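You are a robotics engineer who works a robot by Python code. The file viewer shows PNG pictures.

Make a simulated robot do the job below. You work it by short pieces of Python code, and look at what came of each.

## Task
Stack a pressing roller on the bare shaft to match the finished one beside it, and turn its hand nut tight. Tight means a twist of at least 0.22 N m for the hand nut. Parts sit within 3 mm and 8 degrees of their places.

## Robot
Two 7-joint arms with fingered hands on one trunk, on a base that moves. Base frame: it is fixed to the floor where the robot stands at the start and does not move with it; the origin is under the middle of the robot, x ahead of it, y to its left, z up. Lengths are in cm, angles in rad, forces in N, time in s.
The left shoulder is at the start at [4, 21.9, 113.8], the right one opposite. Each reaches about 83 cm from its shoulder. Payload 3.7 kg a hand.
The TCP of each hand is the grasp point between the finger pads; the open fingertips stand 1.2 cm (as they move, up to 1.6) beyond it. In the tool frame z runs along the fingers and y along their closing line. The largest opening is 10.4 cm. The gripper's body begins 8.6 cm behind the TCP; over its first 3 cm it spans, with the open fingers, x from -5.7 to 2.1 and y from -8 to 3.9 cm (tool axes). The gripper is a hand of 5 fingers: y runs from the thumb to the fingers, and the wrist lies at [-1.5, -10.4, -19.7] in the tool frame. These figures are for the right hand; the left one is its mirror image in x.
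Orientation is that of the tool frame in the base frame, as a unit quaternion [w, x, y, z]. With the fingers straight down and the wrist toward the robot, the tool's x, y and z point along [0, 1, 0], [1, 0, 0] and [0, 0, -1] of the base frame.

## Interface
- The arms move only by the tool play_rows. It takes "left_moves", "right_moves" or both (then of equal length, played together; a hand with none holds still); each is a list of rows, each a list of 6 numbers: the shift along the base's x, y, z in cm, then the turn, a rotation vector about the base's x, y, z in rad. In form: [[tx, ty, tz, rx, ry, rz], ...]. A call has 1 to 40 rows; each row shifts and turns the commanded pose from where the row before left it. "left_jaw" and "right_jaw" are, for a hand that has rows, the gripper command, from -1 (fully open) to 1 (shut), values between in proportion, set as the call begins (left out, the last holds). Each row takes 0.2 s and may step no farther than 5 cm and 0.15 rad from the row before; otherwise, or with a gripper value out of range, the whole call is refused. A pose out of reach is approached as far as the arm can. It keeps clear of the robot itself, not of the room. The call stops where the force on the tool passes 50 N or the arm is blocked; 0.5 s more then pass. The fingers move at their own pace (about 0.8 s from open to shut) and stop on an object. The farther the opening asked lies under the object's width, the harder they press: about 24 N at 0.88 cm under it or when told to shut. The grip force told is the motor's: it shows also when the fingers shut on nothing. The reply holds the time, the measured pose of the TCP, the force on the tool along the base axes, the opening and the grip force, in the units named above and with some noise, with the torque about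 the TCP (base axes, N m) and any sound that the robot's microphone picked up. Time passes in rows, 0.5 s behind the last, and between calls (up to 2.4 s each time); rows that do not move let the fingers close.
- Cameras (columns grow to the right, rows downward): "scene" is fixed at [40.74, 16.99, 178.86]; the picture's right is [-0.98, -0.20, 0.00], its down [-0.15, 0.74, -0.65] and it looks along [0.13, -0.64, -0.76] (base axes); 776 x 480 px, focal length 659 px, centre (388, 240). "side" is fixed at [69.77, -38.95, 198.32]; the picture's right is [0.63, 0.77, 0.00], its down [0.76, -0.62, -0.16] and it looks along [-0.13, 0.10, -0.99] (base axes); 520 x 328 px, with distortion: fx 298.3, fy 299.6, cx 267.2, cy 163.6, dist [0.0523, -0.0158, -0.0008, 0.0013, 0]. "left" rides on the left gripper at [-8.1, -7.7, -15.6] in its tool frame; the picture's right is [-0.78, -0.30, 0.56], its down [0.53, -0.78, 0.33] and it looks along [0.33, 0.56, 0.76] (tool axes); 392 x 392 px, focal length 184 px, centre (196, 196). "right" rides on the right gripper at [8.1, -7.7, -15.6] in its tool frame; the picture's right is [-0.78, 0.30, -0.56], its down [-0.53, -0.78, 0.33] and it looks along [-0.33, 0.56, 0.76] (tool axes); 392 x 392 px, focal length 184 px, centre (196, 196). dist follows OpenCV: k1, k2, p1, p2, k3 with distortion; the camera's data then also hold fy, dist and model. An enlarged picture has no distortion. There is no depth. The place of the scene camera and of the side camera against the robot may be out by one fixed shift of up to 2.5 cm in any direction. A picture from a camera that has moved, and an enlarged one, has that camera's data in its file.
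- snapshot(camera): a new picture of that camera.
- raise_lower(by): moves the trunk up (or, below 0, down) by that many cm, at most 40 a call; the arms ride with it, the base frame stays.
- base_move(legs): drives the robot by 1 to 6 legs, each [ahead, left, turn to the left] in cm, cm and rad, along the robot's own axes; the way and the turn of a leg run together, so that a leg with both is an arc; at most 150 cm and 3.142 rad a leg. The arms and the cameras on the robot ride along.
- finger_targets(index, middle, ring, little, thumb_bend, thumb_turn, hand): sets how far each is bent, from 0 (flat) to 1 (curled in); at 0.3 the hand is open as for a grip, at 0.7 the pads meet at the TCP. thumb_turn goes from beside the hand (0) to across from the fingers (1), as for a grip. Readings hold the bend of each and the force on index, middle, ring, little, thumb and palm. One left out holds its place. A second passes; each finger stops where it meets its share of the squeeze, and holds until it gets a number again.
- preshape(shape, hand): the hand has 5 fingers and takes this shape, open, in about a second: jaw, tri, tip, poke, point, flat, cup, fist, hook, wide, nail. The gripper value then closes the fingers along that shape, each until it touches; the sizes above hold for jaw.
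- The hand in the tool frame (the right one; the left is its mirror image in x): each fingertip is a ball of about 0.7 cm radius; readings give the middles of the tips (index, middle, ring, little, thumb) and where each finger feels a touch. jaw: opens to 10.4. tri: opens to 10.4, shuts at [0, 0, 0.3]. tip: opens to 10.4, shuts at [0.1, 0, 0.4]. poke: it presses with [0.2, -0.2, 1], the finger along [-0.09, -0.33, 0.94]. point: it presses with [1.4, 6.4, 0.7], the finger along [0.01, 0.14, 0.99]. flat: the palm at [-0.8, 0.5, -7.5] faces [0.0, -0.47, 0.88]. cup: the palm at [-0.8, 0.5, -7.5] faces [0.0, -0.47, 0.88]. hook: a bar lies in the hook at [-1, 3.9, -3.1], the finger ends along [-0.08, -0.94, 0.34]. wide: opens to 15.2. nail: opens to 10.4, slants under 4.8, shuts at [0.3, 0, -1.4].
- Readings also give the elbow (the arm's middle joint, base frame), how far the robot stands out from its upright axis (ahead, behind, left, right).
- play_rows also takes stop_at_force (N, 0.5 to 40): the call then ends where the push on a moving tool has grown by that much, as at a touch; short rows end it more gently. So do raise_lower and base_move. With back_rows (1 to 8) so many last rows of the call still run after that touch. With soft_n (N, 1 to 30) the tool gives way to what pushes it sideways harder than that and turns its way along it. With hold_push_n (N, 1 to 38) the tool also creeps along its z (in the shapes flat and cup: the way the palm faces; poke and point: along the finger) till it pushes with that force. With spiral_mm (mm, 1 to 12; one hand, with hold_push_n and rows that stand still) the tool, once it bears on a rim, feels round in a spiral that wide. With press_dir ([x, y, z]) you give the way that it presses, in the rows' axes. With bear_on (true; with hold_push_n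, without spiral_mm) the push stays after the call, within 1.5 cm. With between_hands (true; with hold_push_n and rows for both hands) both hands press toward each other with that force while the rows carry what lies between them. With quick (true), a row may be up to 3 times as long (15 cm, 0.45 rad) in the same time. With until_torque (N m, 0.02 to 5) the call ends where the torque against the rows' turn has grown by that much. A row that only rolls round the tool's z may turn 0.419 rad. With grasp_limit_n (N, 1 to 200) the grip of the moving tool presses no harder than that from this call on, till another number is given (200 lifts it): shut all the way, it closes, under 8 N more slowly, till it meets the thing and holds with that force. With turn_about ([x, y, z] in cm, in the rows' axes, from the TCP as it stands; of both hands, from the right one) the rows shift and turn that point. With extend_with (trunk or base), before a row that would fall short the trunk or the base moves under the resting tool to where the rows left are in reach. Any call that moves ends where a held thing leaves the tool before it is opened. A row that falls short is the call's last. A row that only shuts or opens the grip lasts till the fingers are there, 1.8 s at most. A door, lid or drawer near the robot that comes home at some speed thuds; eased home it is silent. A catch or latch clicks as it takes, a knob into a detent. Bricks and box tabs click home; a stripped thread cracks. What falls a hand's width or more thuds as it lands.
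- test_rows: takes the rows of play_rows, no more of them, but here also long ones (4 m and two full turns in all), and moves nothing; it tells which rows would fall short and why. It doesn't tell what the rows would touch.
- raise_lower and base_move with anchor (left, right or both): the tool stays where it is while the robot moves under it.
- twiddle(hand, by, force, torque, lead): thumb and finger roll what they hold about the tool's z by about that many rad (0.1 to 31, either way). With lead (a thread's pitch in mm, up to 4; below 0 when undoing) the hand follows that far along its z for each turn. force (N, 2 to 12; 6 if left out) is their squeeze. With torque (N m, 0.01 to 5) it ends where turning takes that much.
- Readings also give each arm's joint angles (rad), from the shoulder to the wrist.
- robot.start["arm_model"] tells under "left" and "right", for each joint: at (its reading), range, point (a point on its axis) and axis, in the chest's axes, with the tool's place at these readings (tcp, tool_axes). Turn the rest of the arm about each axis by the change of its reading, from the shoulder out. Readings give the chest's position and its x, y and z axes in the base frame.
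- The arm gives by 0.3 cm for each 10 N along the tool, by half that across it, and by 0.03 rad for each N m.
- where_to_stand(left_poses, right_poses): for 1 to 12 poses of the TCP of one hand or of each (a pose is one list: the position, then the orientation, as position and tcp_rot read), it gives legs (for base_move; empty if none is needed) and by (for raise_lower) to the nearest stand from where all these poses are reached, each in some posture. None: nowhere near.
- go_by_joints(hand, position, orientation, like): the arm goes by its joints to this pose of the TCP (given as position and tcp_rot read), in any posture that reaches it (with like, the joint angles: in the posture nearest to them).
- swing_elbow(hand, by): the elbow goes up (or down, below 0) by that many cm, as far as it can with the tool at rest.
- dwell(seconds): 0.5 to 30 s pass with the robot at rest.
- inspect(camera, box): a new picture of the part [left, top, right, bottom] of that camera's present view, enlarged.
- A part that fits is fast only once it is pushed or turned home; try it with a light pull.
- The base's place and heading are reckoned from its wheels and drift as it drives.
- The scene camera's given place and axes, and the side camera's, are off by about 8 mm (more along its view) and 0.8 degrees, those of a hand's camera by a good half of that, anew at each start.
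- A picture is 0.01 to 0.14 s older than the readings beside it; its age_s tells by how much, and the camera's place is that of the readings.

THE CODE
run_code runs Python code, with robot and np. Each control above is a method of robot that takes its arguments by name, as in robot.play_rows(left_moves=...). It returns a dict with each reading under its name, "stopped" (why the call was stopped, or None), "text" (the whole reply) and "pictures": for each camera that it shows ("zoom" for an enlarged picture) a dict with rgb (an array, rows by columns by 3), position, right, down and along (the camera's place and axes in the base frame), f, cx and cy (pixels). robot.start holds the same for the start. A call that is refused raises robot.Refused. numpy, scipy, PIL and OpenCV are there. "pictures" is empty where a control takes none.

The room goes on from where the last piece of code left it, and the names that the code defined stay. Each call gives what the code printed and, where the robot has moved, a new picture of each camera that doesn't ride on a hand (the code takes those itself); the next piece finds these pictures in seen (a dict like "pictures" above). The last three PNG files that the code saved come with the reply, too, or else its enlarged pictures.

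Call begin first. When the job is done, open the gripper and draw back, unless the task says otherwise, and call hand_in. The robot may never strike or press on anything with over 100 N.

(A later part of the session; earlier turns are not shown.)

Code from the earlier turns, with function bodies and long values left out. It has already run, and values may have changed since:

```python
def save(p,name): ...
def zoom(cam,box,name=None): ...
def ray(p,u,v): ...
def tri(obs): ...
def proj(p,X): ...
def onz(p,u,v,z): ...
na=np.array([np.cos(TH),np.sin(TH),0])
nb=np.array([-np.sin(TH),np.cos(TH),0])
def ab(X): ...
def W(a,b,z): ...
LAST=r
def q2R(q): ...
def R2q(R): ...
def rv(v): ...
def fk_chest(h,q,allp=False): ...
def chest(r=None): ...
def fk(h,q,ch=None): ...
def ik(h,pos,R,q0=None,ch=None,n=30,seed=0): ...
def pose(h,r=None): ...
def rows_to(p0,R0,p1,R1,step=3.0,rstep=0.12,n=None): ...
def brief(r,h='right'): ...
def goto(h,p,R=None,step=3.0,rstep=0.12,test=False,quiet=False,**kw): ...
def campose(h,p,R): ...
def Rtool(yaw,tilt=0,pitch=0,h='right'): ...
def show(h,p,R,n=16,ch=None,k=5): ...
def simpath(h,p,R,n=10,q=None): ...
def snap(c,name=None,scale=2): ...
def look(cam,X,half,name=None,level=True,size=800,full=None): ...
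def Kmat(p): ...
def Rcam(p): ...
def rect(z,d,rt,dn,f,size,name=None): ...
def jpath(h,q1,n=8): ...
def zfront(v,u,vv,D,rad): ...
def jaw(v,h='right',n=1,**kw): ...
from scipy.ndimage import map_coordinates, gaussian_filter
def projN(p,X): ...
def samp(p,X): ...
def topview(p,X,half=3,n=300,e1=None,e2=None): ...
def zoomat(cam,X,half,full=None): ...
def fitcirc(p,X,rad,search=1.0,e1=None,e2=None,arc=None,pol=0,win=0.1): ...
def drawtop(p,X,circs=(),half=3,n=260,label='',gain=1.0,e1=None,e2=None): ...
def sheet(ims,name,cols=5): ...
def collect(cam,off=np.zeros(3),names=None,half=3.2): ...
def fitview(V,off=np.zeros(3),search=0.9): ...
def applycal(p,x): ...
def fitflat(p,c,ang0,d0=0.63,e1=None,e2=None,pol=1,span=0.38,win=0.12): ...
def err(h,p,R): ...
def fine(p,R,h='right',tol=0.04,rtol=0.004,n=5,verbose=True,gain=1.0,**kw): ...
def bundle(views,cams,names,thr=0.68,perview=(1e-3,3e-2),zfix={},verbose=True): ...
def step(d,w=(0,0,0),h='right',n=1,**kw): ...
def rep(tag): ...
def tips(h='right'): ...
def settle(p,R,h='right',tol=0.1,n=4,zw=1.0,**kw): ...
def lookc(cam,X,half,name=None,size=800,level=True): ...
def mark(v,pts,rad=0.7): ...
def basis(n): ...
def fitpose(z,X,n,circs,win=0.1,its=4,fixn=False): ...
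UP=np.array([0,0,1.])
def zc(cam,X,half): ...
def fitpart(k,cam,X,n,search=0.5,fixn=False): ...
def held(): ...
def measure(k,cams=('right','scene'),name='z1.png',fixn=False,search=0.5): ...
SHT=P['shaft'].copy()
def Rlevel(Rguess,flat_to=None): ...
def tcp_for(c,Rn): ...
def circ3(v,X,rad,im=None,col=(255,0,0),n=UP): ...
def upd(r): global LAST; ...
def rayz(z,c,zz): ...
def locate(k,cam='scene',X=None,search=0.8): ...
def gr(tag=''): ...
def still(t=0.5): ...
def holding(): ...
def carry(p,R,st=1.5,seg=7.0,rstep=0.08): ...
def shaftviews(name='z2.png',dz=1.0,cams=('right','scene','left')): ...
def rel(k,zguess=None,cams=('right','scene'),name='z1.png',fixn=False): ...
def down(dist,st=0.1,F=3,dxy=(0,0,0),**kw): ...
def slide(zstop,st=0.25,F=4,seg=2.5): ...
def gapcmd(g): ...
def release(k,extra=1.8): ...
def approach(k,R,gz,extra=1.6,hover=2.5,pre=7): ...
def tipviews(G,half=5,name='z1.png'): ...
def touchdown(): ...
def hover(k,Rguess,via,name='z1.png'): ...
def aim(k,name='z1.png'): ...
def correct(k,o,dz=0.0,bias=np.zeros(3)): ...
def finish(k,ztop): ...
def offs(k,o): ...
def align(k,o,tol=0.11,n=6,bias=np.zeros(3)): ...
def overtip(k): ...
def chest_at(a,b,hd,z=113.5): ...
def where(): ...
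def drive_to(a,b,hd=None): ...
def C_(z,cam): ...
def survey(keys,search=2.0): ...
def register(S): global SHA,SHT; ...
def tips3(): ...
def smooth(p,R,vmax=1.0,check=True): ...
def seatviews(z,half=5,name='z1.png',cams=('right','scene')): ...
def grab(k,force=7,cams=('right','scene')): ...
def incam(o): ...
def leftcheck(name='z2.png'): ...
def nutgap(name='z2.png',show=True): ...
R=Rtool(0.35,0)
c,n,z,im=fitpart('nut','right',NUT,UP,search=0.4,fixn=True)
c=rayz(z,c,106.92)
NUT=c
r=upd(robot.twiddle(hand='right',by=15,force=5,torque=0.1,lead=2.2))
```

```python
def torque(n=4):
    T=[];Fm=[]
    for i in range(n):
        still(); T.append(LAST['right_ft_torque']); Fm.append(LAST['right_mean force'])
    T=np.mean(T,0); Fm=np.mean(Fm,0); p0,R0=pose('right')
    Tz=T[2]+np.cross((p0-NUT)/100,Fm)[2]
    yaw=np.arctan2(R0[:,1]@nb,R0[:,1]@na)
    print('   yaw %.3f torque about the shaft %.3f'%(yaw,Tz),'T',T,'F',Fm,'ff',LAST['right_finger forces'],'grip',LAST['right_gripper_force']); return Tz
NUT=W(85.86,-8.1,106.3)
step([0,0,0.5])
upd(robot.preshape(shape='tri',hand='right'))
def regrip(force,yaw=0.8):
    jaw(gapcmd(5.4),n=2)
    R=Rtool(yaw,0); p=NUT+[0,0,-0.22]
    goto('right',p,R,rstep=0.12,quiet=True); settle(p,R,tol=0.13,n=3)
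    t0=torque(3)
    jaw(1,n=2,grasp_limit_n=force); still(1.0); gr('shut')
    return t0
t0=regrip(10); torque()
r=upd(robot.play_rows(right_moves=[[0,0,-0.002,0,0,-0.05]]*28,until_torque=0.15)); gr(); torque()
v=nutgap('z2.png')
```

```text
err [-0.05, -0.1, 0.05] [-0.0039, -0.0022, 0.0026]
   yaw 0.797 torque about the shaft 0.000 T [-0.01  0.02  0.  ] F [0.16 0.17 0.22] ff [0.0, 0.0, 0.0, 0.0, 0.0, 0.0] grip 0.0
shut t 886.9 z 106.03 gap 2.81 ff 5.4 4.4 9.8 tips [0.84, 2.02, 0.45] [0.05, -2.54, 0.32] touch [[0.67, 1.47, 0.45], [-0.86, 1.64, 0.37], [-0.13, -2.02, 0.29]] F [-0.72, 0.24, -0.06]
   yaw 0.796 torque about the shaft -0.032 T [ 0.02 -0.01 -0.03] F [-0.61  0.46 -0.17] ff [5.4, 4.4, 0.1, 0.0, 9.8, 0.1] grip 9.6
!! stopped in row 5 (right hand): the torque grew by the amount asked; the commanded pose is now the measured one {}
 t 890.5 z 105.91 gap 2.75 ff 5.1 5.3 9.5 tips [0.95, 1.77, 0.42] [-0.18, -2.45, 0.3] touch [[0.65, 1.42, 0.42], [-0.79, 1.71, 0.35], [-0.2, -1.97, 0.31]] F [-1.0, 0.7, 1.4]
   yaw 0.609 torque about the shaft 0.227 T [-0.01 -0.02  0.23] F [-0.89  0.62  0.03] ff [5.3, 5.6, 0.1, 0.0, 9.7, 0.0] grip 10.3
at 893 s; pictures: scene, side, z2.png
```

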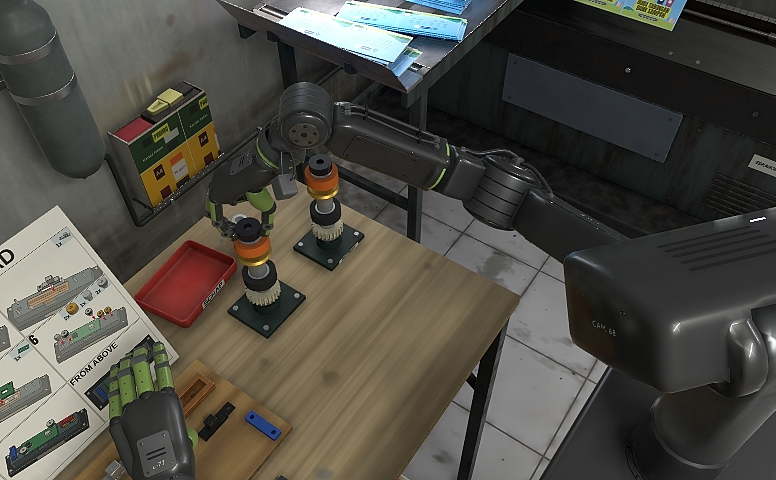

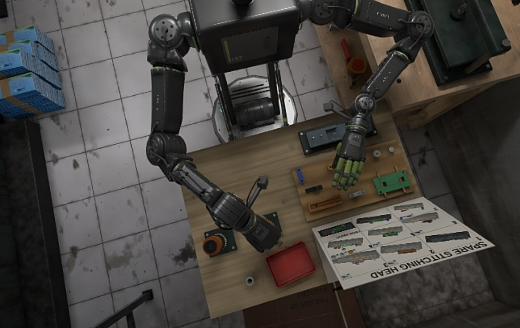

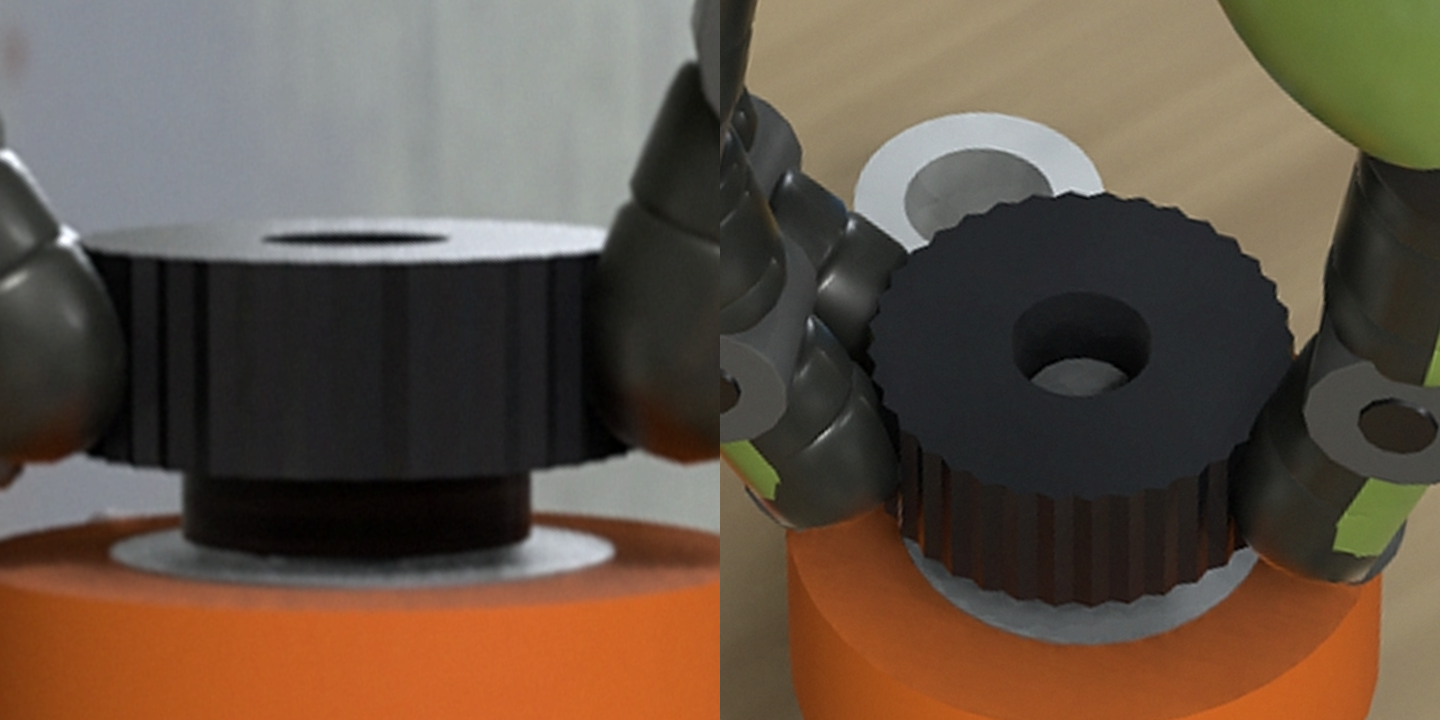

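```python
def knurl():
    z=zc('scene',NUT,2.6); c=fitcirc(z,NUT,0.633,search=0.4,pol=1)[0]
    th=np.radians(np.arange(-75,10,0.25)); U=np.cos(th)[:,None]*na+np.sin(th)[:,None]*nb
    rs=np.linspace(1.78,1.94,17); I=samp(z,c+rs[None,:,None]*U[:,None]).mean((1,2)); I=I-gaussian_filter(I,40)
    best=max(range(28,44),key=lambda N:abs((I*np.exp(-1j*N*th)).sum()))
    ph=np.angle((I*np.exp(-1j*36*th)).sum())
    print('   teeth',best,'knurl angle deg (mod 10) %.2f'%((-np.degrees(ph)/36)%10))
knurl()
jaw(1,n=2,grasp_limit_n=18); still(1.0); Tz=torque(); knurl()
for i in range(10):
    r=upd(robot.play_rows(right_moves=[[0,0,0,0,0,-0.015]]*2)); Tz=torque(4); knurl()
    if Tz>0.34 or r['stopped']: break
v=nutgap('z2.png')
```

```text
teeth 36 knurl angle deg (mod 10) 0.80
   yaw 0.612 torque about the shaft 0.253 T [-0.02  0.02  0.25] F [-0.47  1.28  0.15] ff [8.2, 9.6, 0.0, 0.1, 17.2, 0.0] grip 18.1
   teeth 36 knurl angle deg (mod 10) 0.80
   yaw 0.585 torque about the shaft 0.282 T [-0.01  0.04  0.28] F [-2.25  0.57  0.13] ff [7.7, 9.4, 0.0, 0.0, 18.5, 0.1] grip 18.2
   teeth 36 knurl angle deg (mod 10) 0.78
   yaw 0.554 torque about the shaft 0.311 T [0.01 0.03 0.31] F [ 0.52 -0.13 -0.21] ff [10.5, 10.8, 0.0, 0.0, 17.7, 0.0] grip 18.4
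   teeth 36 knurl angle deg (mod 10) 9.91
   yaw 0.524 torque about the shaft 0.346 T [-0.01  0.06  0.34] F [-1.73 -0.49 -0.08] ff [9.7, 10.3, 0.1, 0.1, 18.9, 0.0] grip 18.1
   teeth 36 knurl angle deg (mod 10) 8.80
at 904 s; pictures: scene, side, z2.png
```

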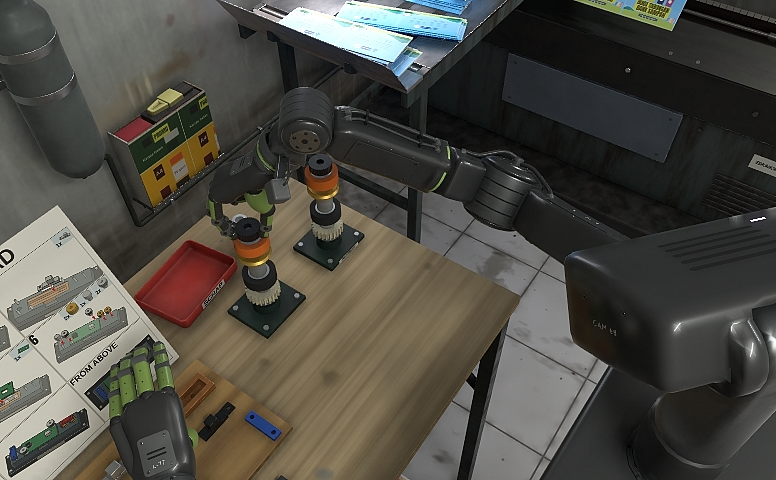

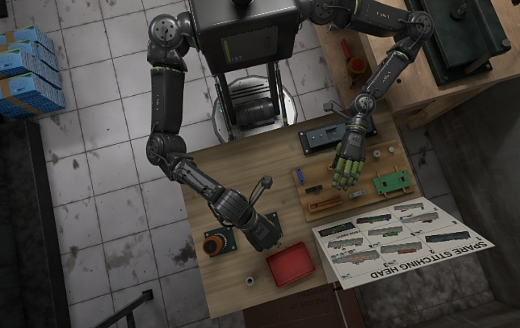

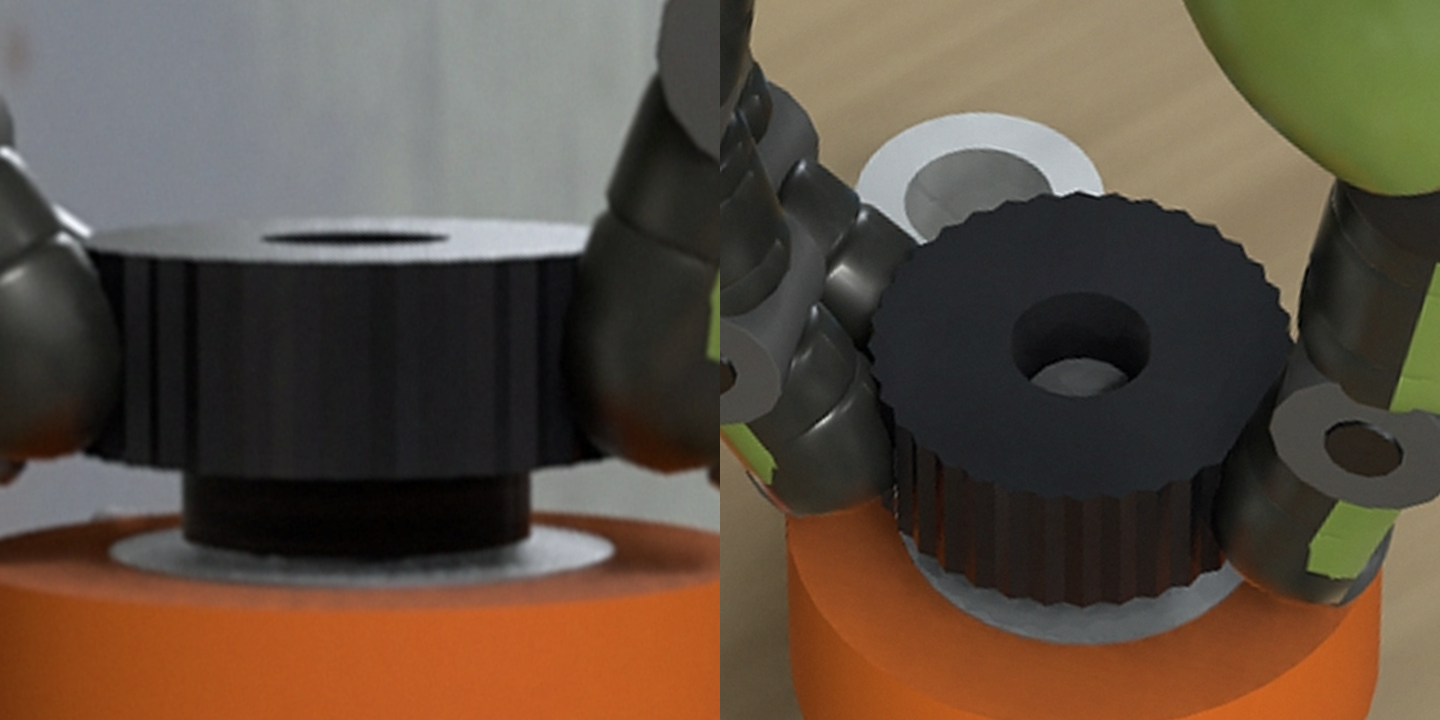

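```python
jaw(gapcmd(6.5),n=3); still(); torque(2); knurl()
step([0,0,7],n=6)
goto('right',W(68,-17,116),Rtool(0.1,0.3),quiet=True)
upd(robot.preshape(shape='jaw',hand='right')); jaw(-1)
still(2); knurl()
p=W(70,-22,108); R=Rtool(0.1,0.1,0.75)
c,al=campose('right',p,R); print(ab(c),ab(al)); simpath('right',p,R,n=3); t=goto('right',p,R,test=True)
b=lookc('scene',W(86,-16,97),15,'z1.png',size=900)
```

```text
yaw 0.515 torque about the shaft 0.005 T [-0.03  0.03  0.01] F [-0.04 -0.18 -0.2 ] ff [0.0, 0.0, 0.1, 0.0, 0.0, 0.1] grip 0.1
   teeth 36 knurl angle deg (mod 10) 8.84
   teeth 36 knurl angle deg (mod 10) 8.86
[ 52.67 -17.2  114.7 ] [ 0.97 -0.16 -0.2 ]
   0.00 0.30 [ 1.13  0.97 -0.56  2.21  1.13 -1.51  0.92] [ 43.22 -46.14 110.85]
   0.00 0.13 [ 0.82  1.12 -0.48  2.38  0.82 -1.21  0.95] [ 37.43 -48.47 108.66]
   0.00 0.06 [ 0.38  1.17 -0.33  2.45  0.33 -0.91  1.07] [ 31.88 -49.19 106.15]
every row is in reach
right fingertips at the last pose, as now bent (base frame): [[59.0, -49.5, 111.7], [58.9, -51.3, 111.9], [58.3, -52.9, 112.1], [56.5, -54.1, 113.2], [50.8, -47.3, 104.1]]
at 915 s; pictures: scene, side, z1.png
```

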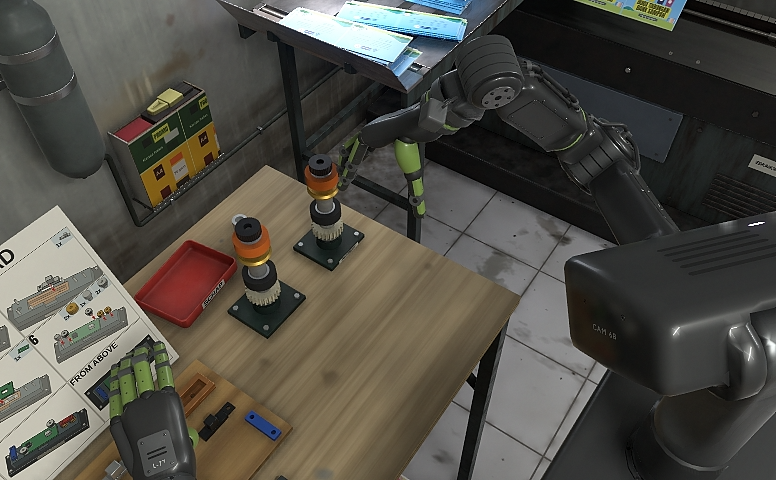

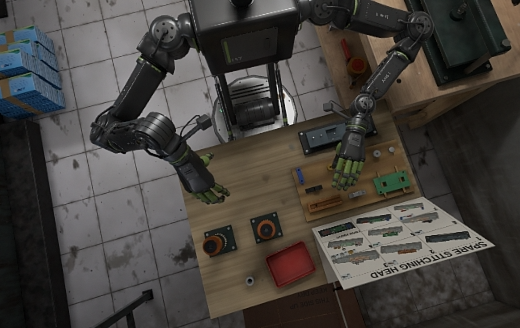

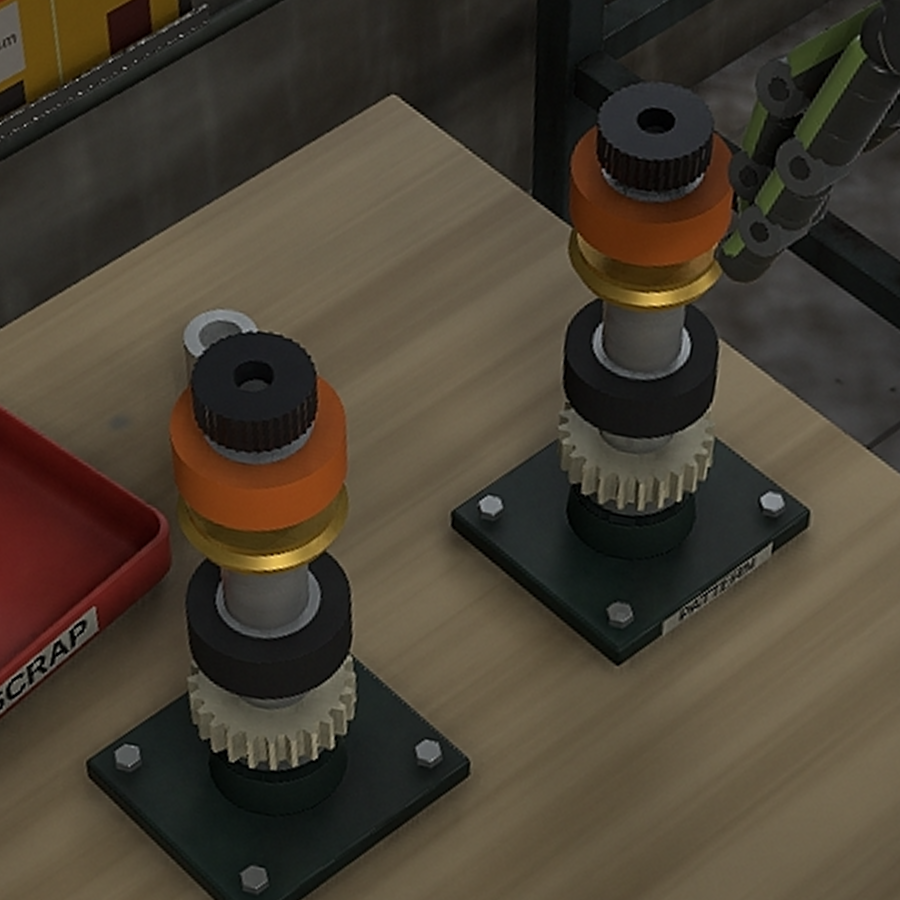

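```python
import inspect as _i
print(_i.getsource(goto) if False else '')
try:
    print(pose('right')); print(pose('left'))
except Exception as e:
    print('err',e)
try:
    lookc('scene',W(86,-16.5,98),16,'final_scene.png',900)
except Exception as e:
    print('err',e)
try:
    lookc('left',W(86,-16.5,98),16,'final_left.png',900)
except Exception as e:
    print('err',e)
try:
    lookc('right',W(86,-16.5,98),16,'final_right.png',900)
except Exception as e:
    print('err',e)
```

```text
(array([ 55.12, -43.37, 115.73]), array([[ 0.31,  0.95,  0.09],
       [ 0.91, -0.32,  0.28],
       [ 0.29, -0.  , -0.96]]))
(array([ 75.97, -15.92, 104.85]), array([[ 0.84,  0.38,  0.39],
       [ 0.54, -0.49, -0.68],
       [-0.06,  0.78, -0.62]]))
at 915 s; pictures: final_scene.png, final_left.png, final_right.png
```

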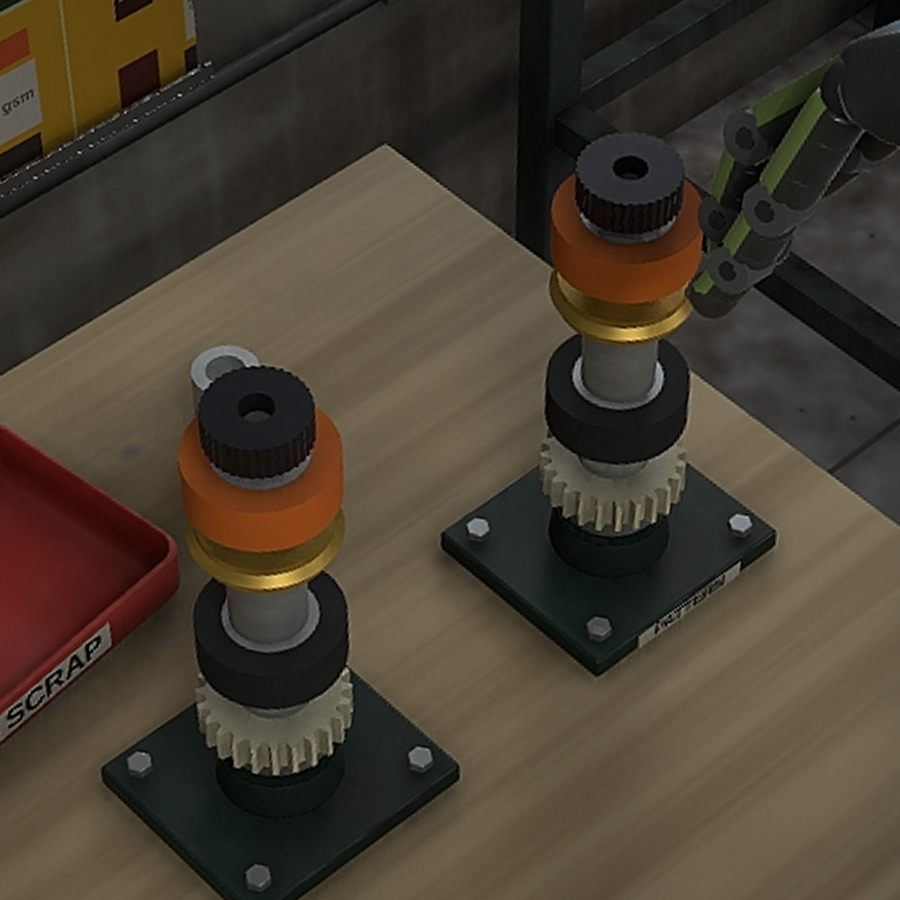

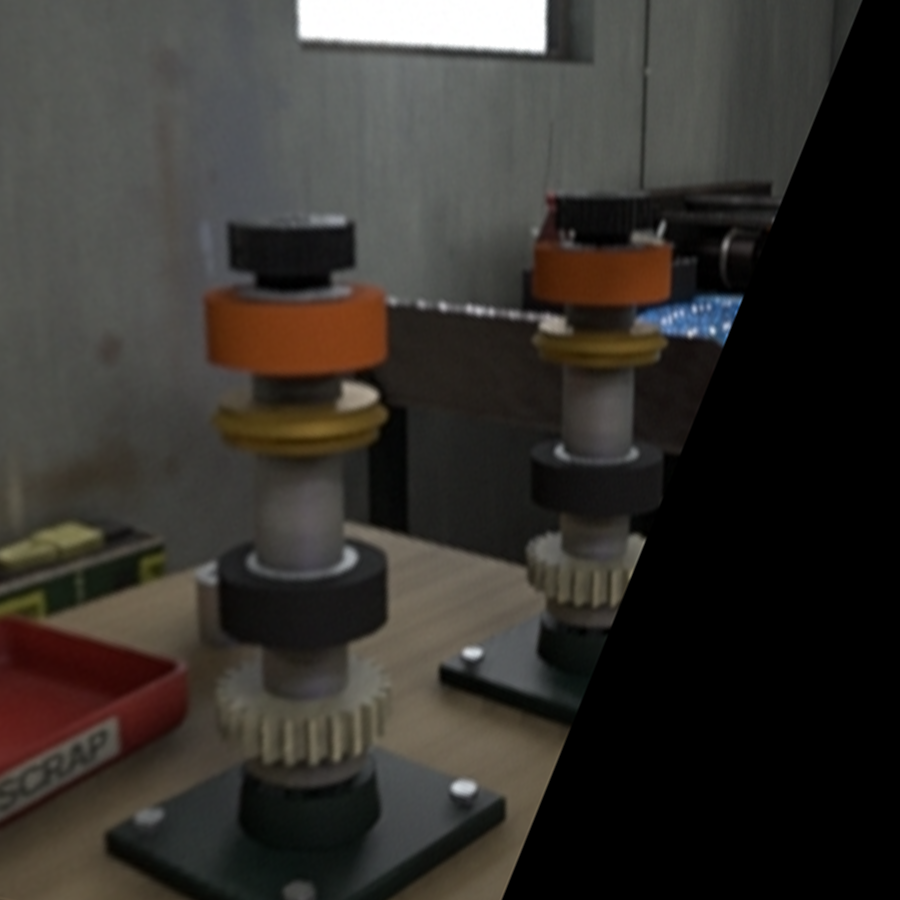

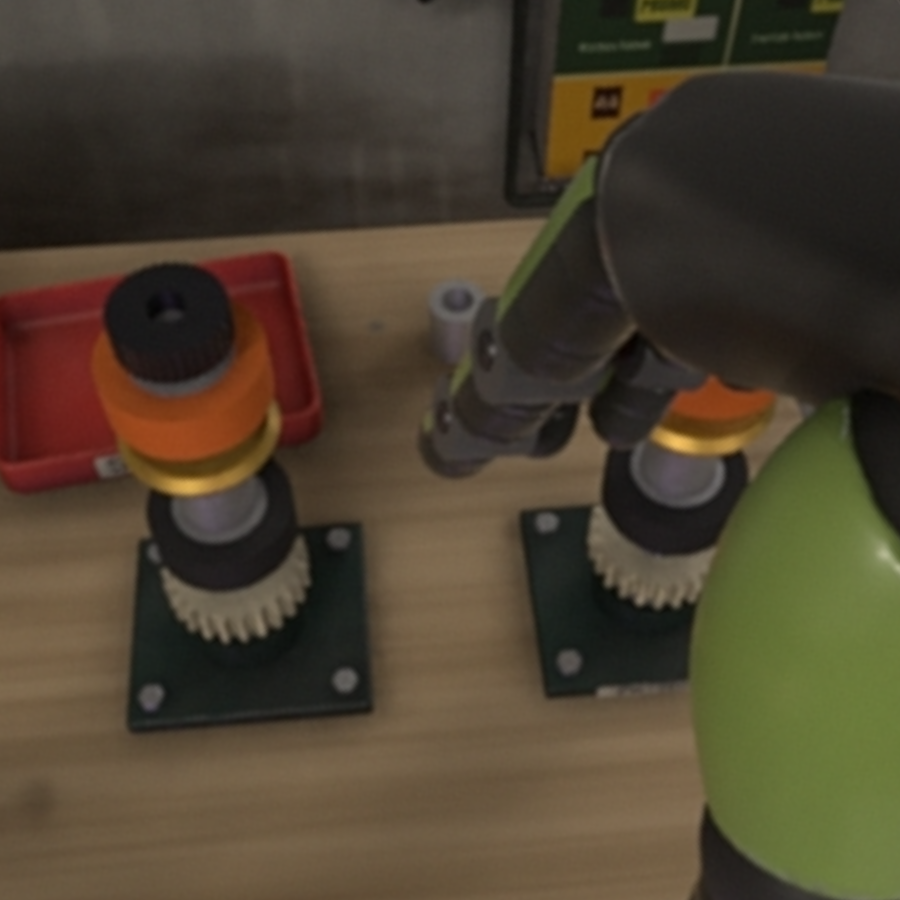

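```python
lookc('left',W(85.9,-8.1,103.5),4.5,'f_mine_top.png',700)
lookc('left',W(86,-25,103.5),4.5,'f_pat_top.png',700)
lookc('left',W(86,-16.5,91),10,'f_bottoms.png',900)
```

```text
at 915 s; pictures: f_mine_top.png, f_pat_top.png, f_bottoms.png
```

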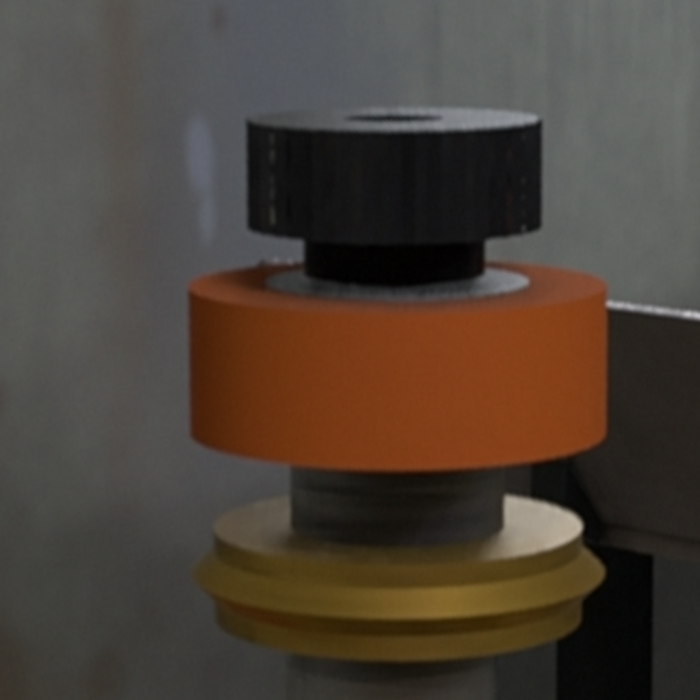

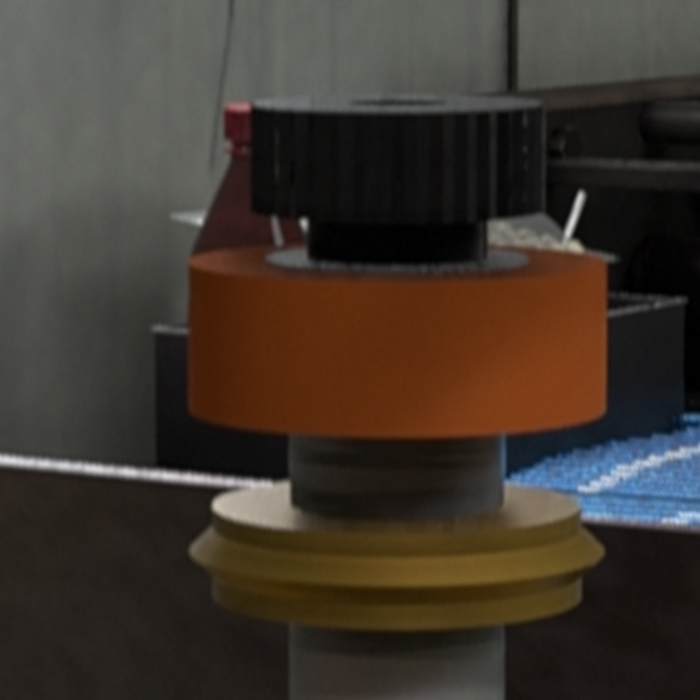

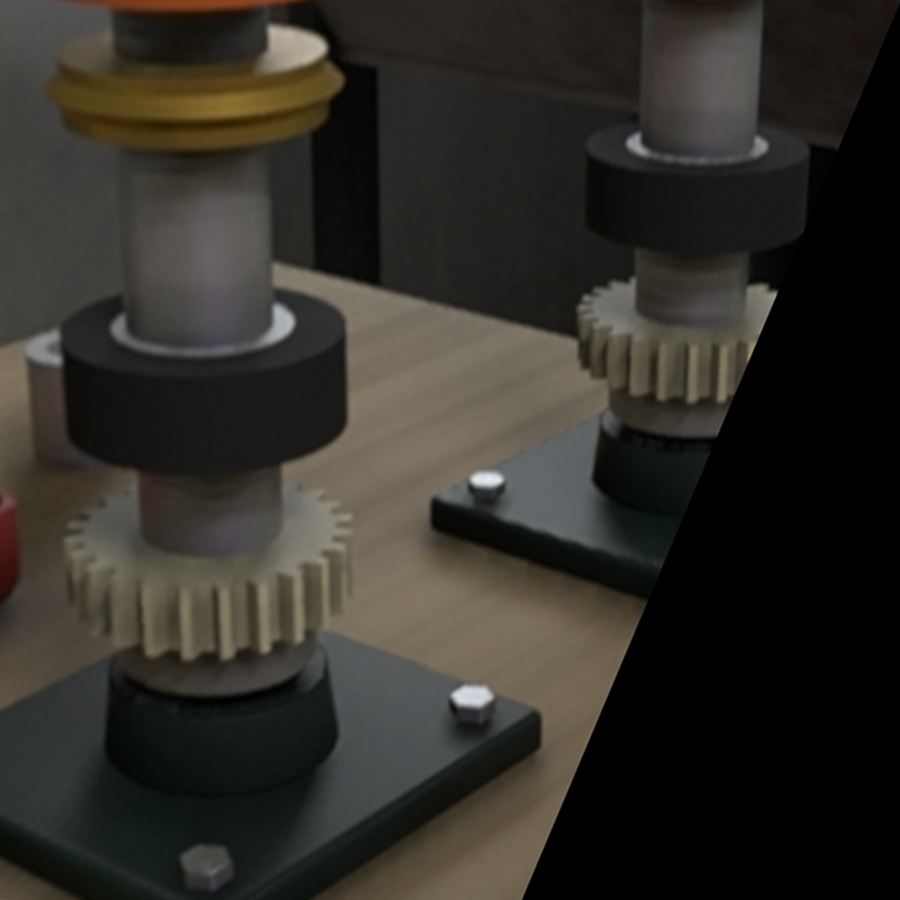

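```python
for h,tgt in (('right',W(60,-22,119)),('left',W(66,20,114))):
    p,R=pose(h)
    d=np.array(tgt)-p
    n=max(1,int(np.ceil(np.linalg.norm(d)/2.0)))
    rows=[list(d/n)+[0,0,0]]*n
    t=robot.test_rows(**{h+'_moves':rows})
    print(h,'test:',t['text'][:300])
```

```text
right test: every row is in reach
right fingertips at the last pose, as now bent (base frame): [[51.1, -45.7, 119.0], [51.0, -47.4, 118.5], [50.6, -49.1, 118.3], [49.6, -50.9, 119.7], [40.1, -42.6, 119.1]]
left test: every row is in reach
left fingertips at the last pose, as now bent (base frame): [[70.1, -12.2, 118.4], [71.6, -11.4, 118.3], [72.9, -10.3, 118.5], [73.3, -8.0, 119.4], [66.1, -6.1, 109.3]]
at 915 s; pictures: scene, side
```

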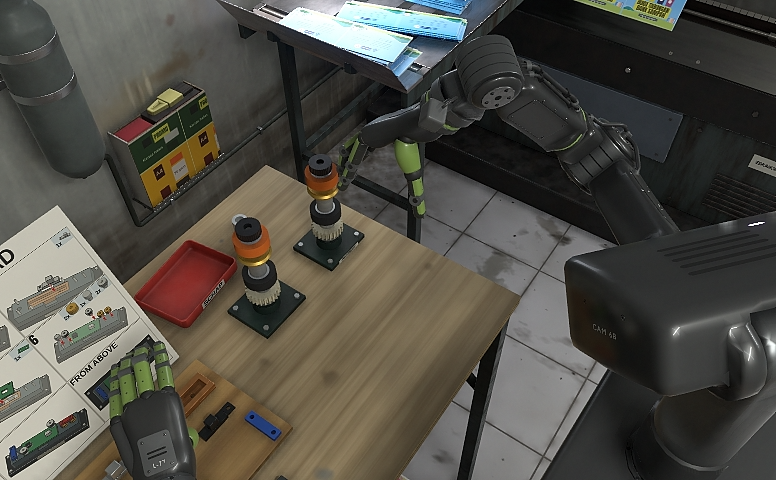

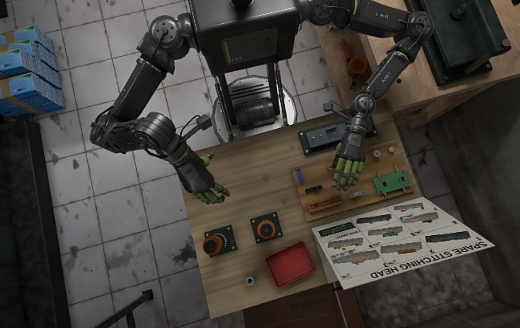

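```python
p,R=pose('right')
d=np.array(W(62,-19,119))-p
n=max(1,int(np.ceil(np.linalg.norm(d)/1.5)))
r=robot.play_rows(right_moves=[list(d/n)+[0,0,0]]*n,stop_at_force=8)
print(r['stopped']); print(r['text'][:500])
r=robot.play_rows(left_moves=[[0,0,1.5,0,0,0]]*5,stop_at_force=8)
print(r['stopped']); print(r['text'][:500])
lookc('scene',W(86,-16.5,98),18,'final_scene2.png',900)
```

```text
None
time: 919.0
left_position: [75.97, -15.94, 104.85]
left_tcp_rot: [0.426, 0.859, 0.267, 0.096]
left_ft_force: [0.3, 0.2, -0.7]
left_ft_torque: [-0.05, 0.03, 0.02]
left_finger_gap: 10.38
left_gripper_force: 0.0
left_shape: jaw
left_bend: [0.3, 0.3, 0.3, 0.3, 0.3, 0.97]
left_finger forces: [0.0, 0.0, 0.0, 0.0, 0.0, 0.1]
left_fingertips: [[-0.54, 5.84, 0.26], [1.09, 5.94, 0.48], [2.82, 5.97, -0.03], [4.4, 5.68, -1.87], [0.0, -5.93, 0.25]]
left_joint angles: [0.829, 1.201, -1.042, 2.164, -0.258, -0.3
None
time: 922.4
left_position: [75.84, -15.63, 112.2]
left_tcp_rot: [0.425, 0.859, 0.268, 0.097]
left_ft_force: [0.0, 0.1, 0.0]
left_ft_torque: [0.02, 0.03, -0.04]
left_finger_gap: 10.38
left_gripper_force: 0.0
left_shape: jaw
left_bend: [0.3, 0.3, 0.3, 0.3, 0.3, 0.97]
left_finger forces: [0.0, 0.1, 0.0, 0.0, 0.0, 0.0]
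left_fingertips: [[-0.54, 5.84, 0.26], [1.09, 5.94, 0.48], [2.82, 5.97, -0.03], [4.4, 5.68, -1.87], [0.0, -5.93, 0.25]]
left_joint angles: [1.175, 1.26, -1.178, 2.217, 0.164, -0.401,
at 922 s; pictures: scene, side, final_scene2.png
```

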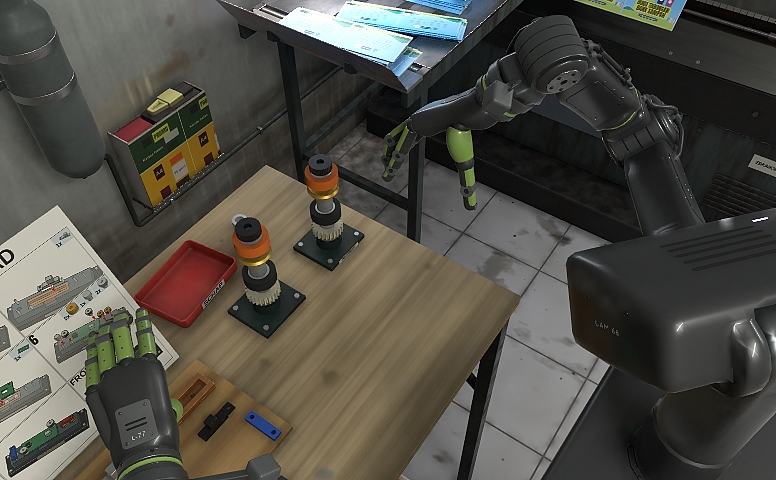

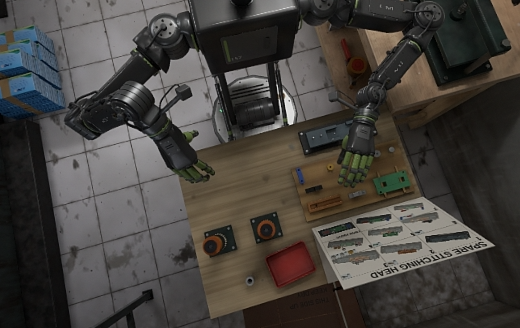

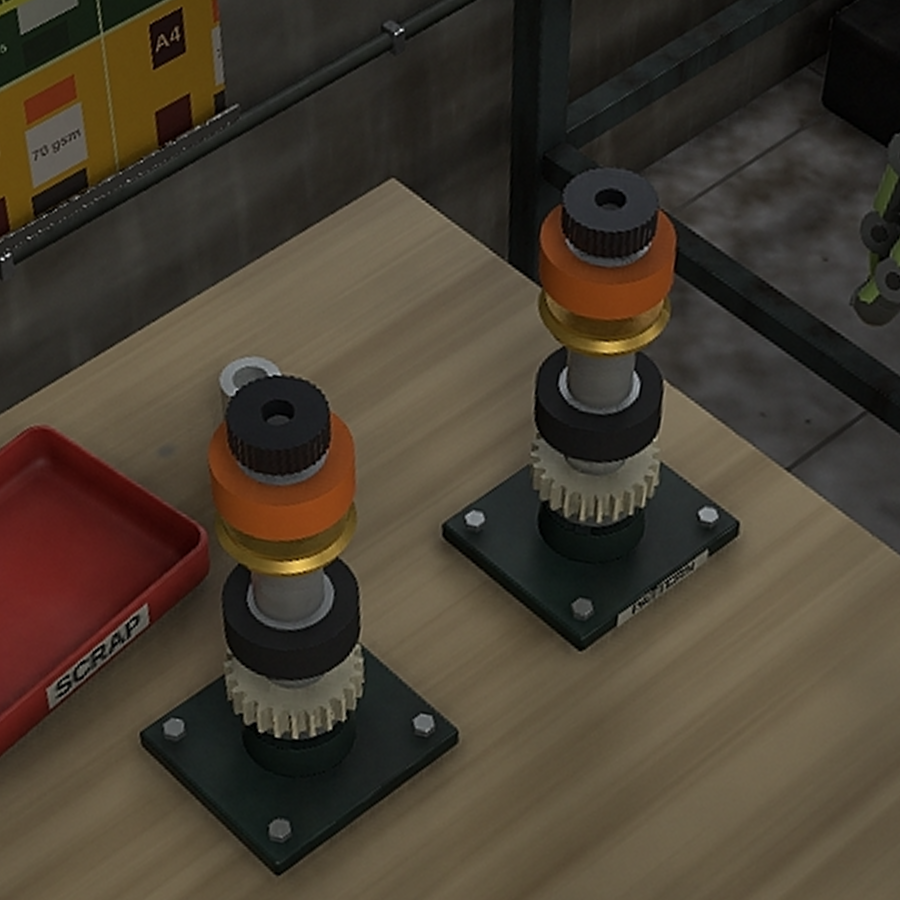

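Request:
hand_in()

```text
Handed in.
```

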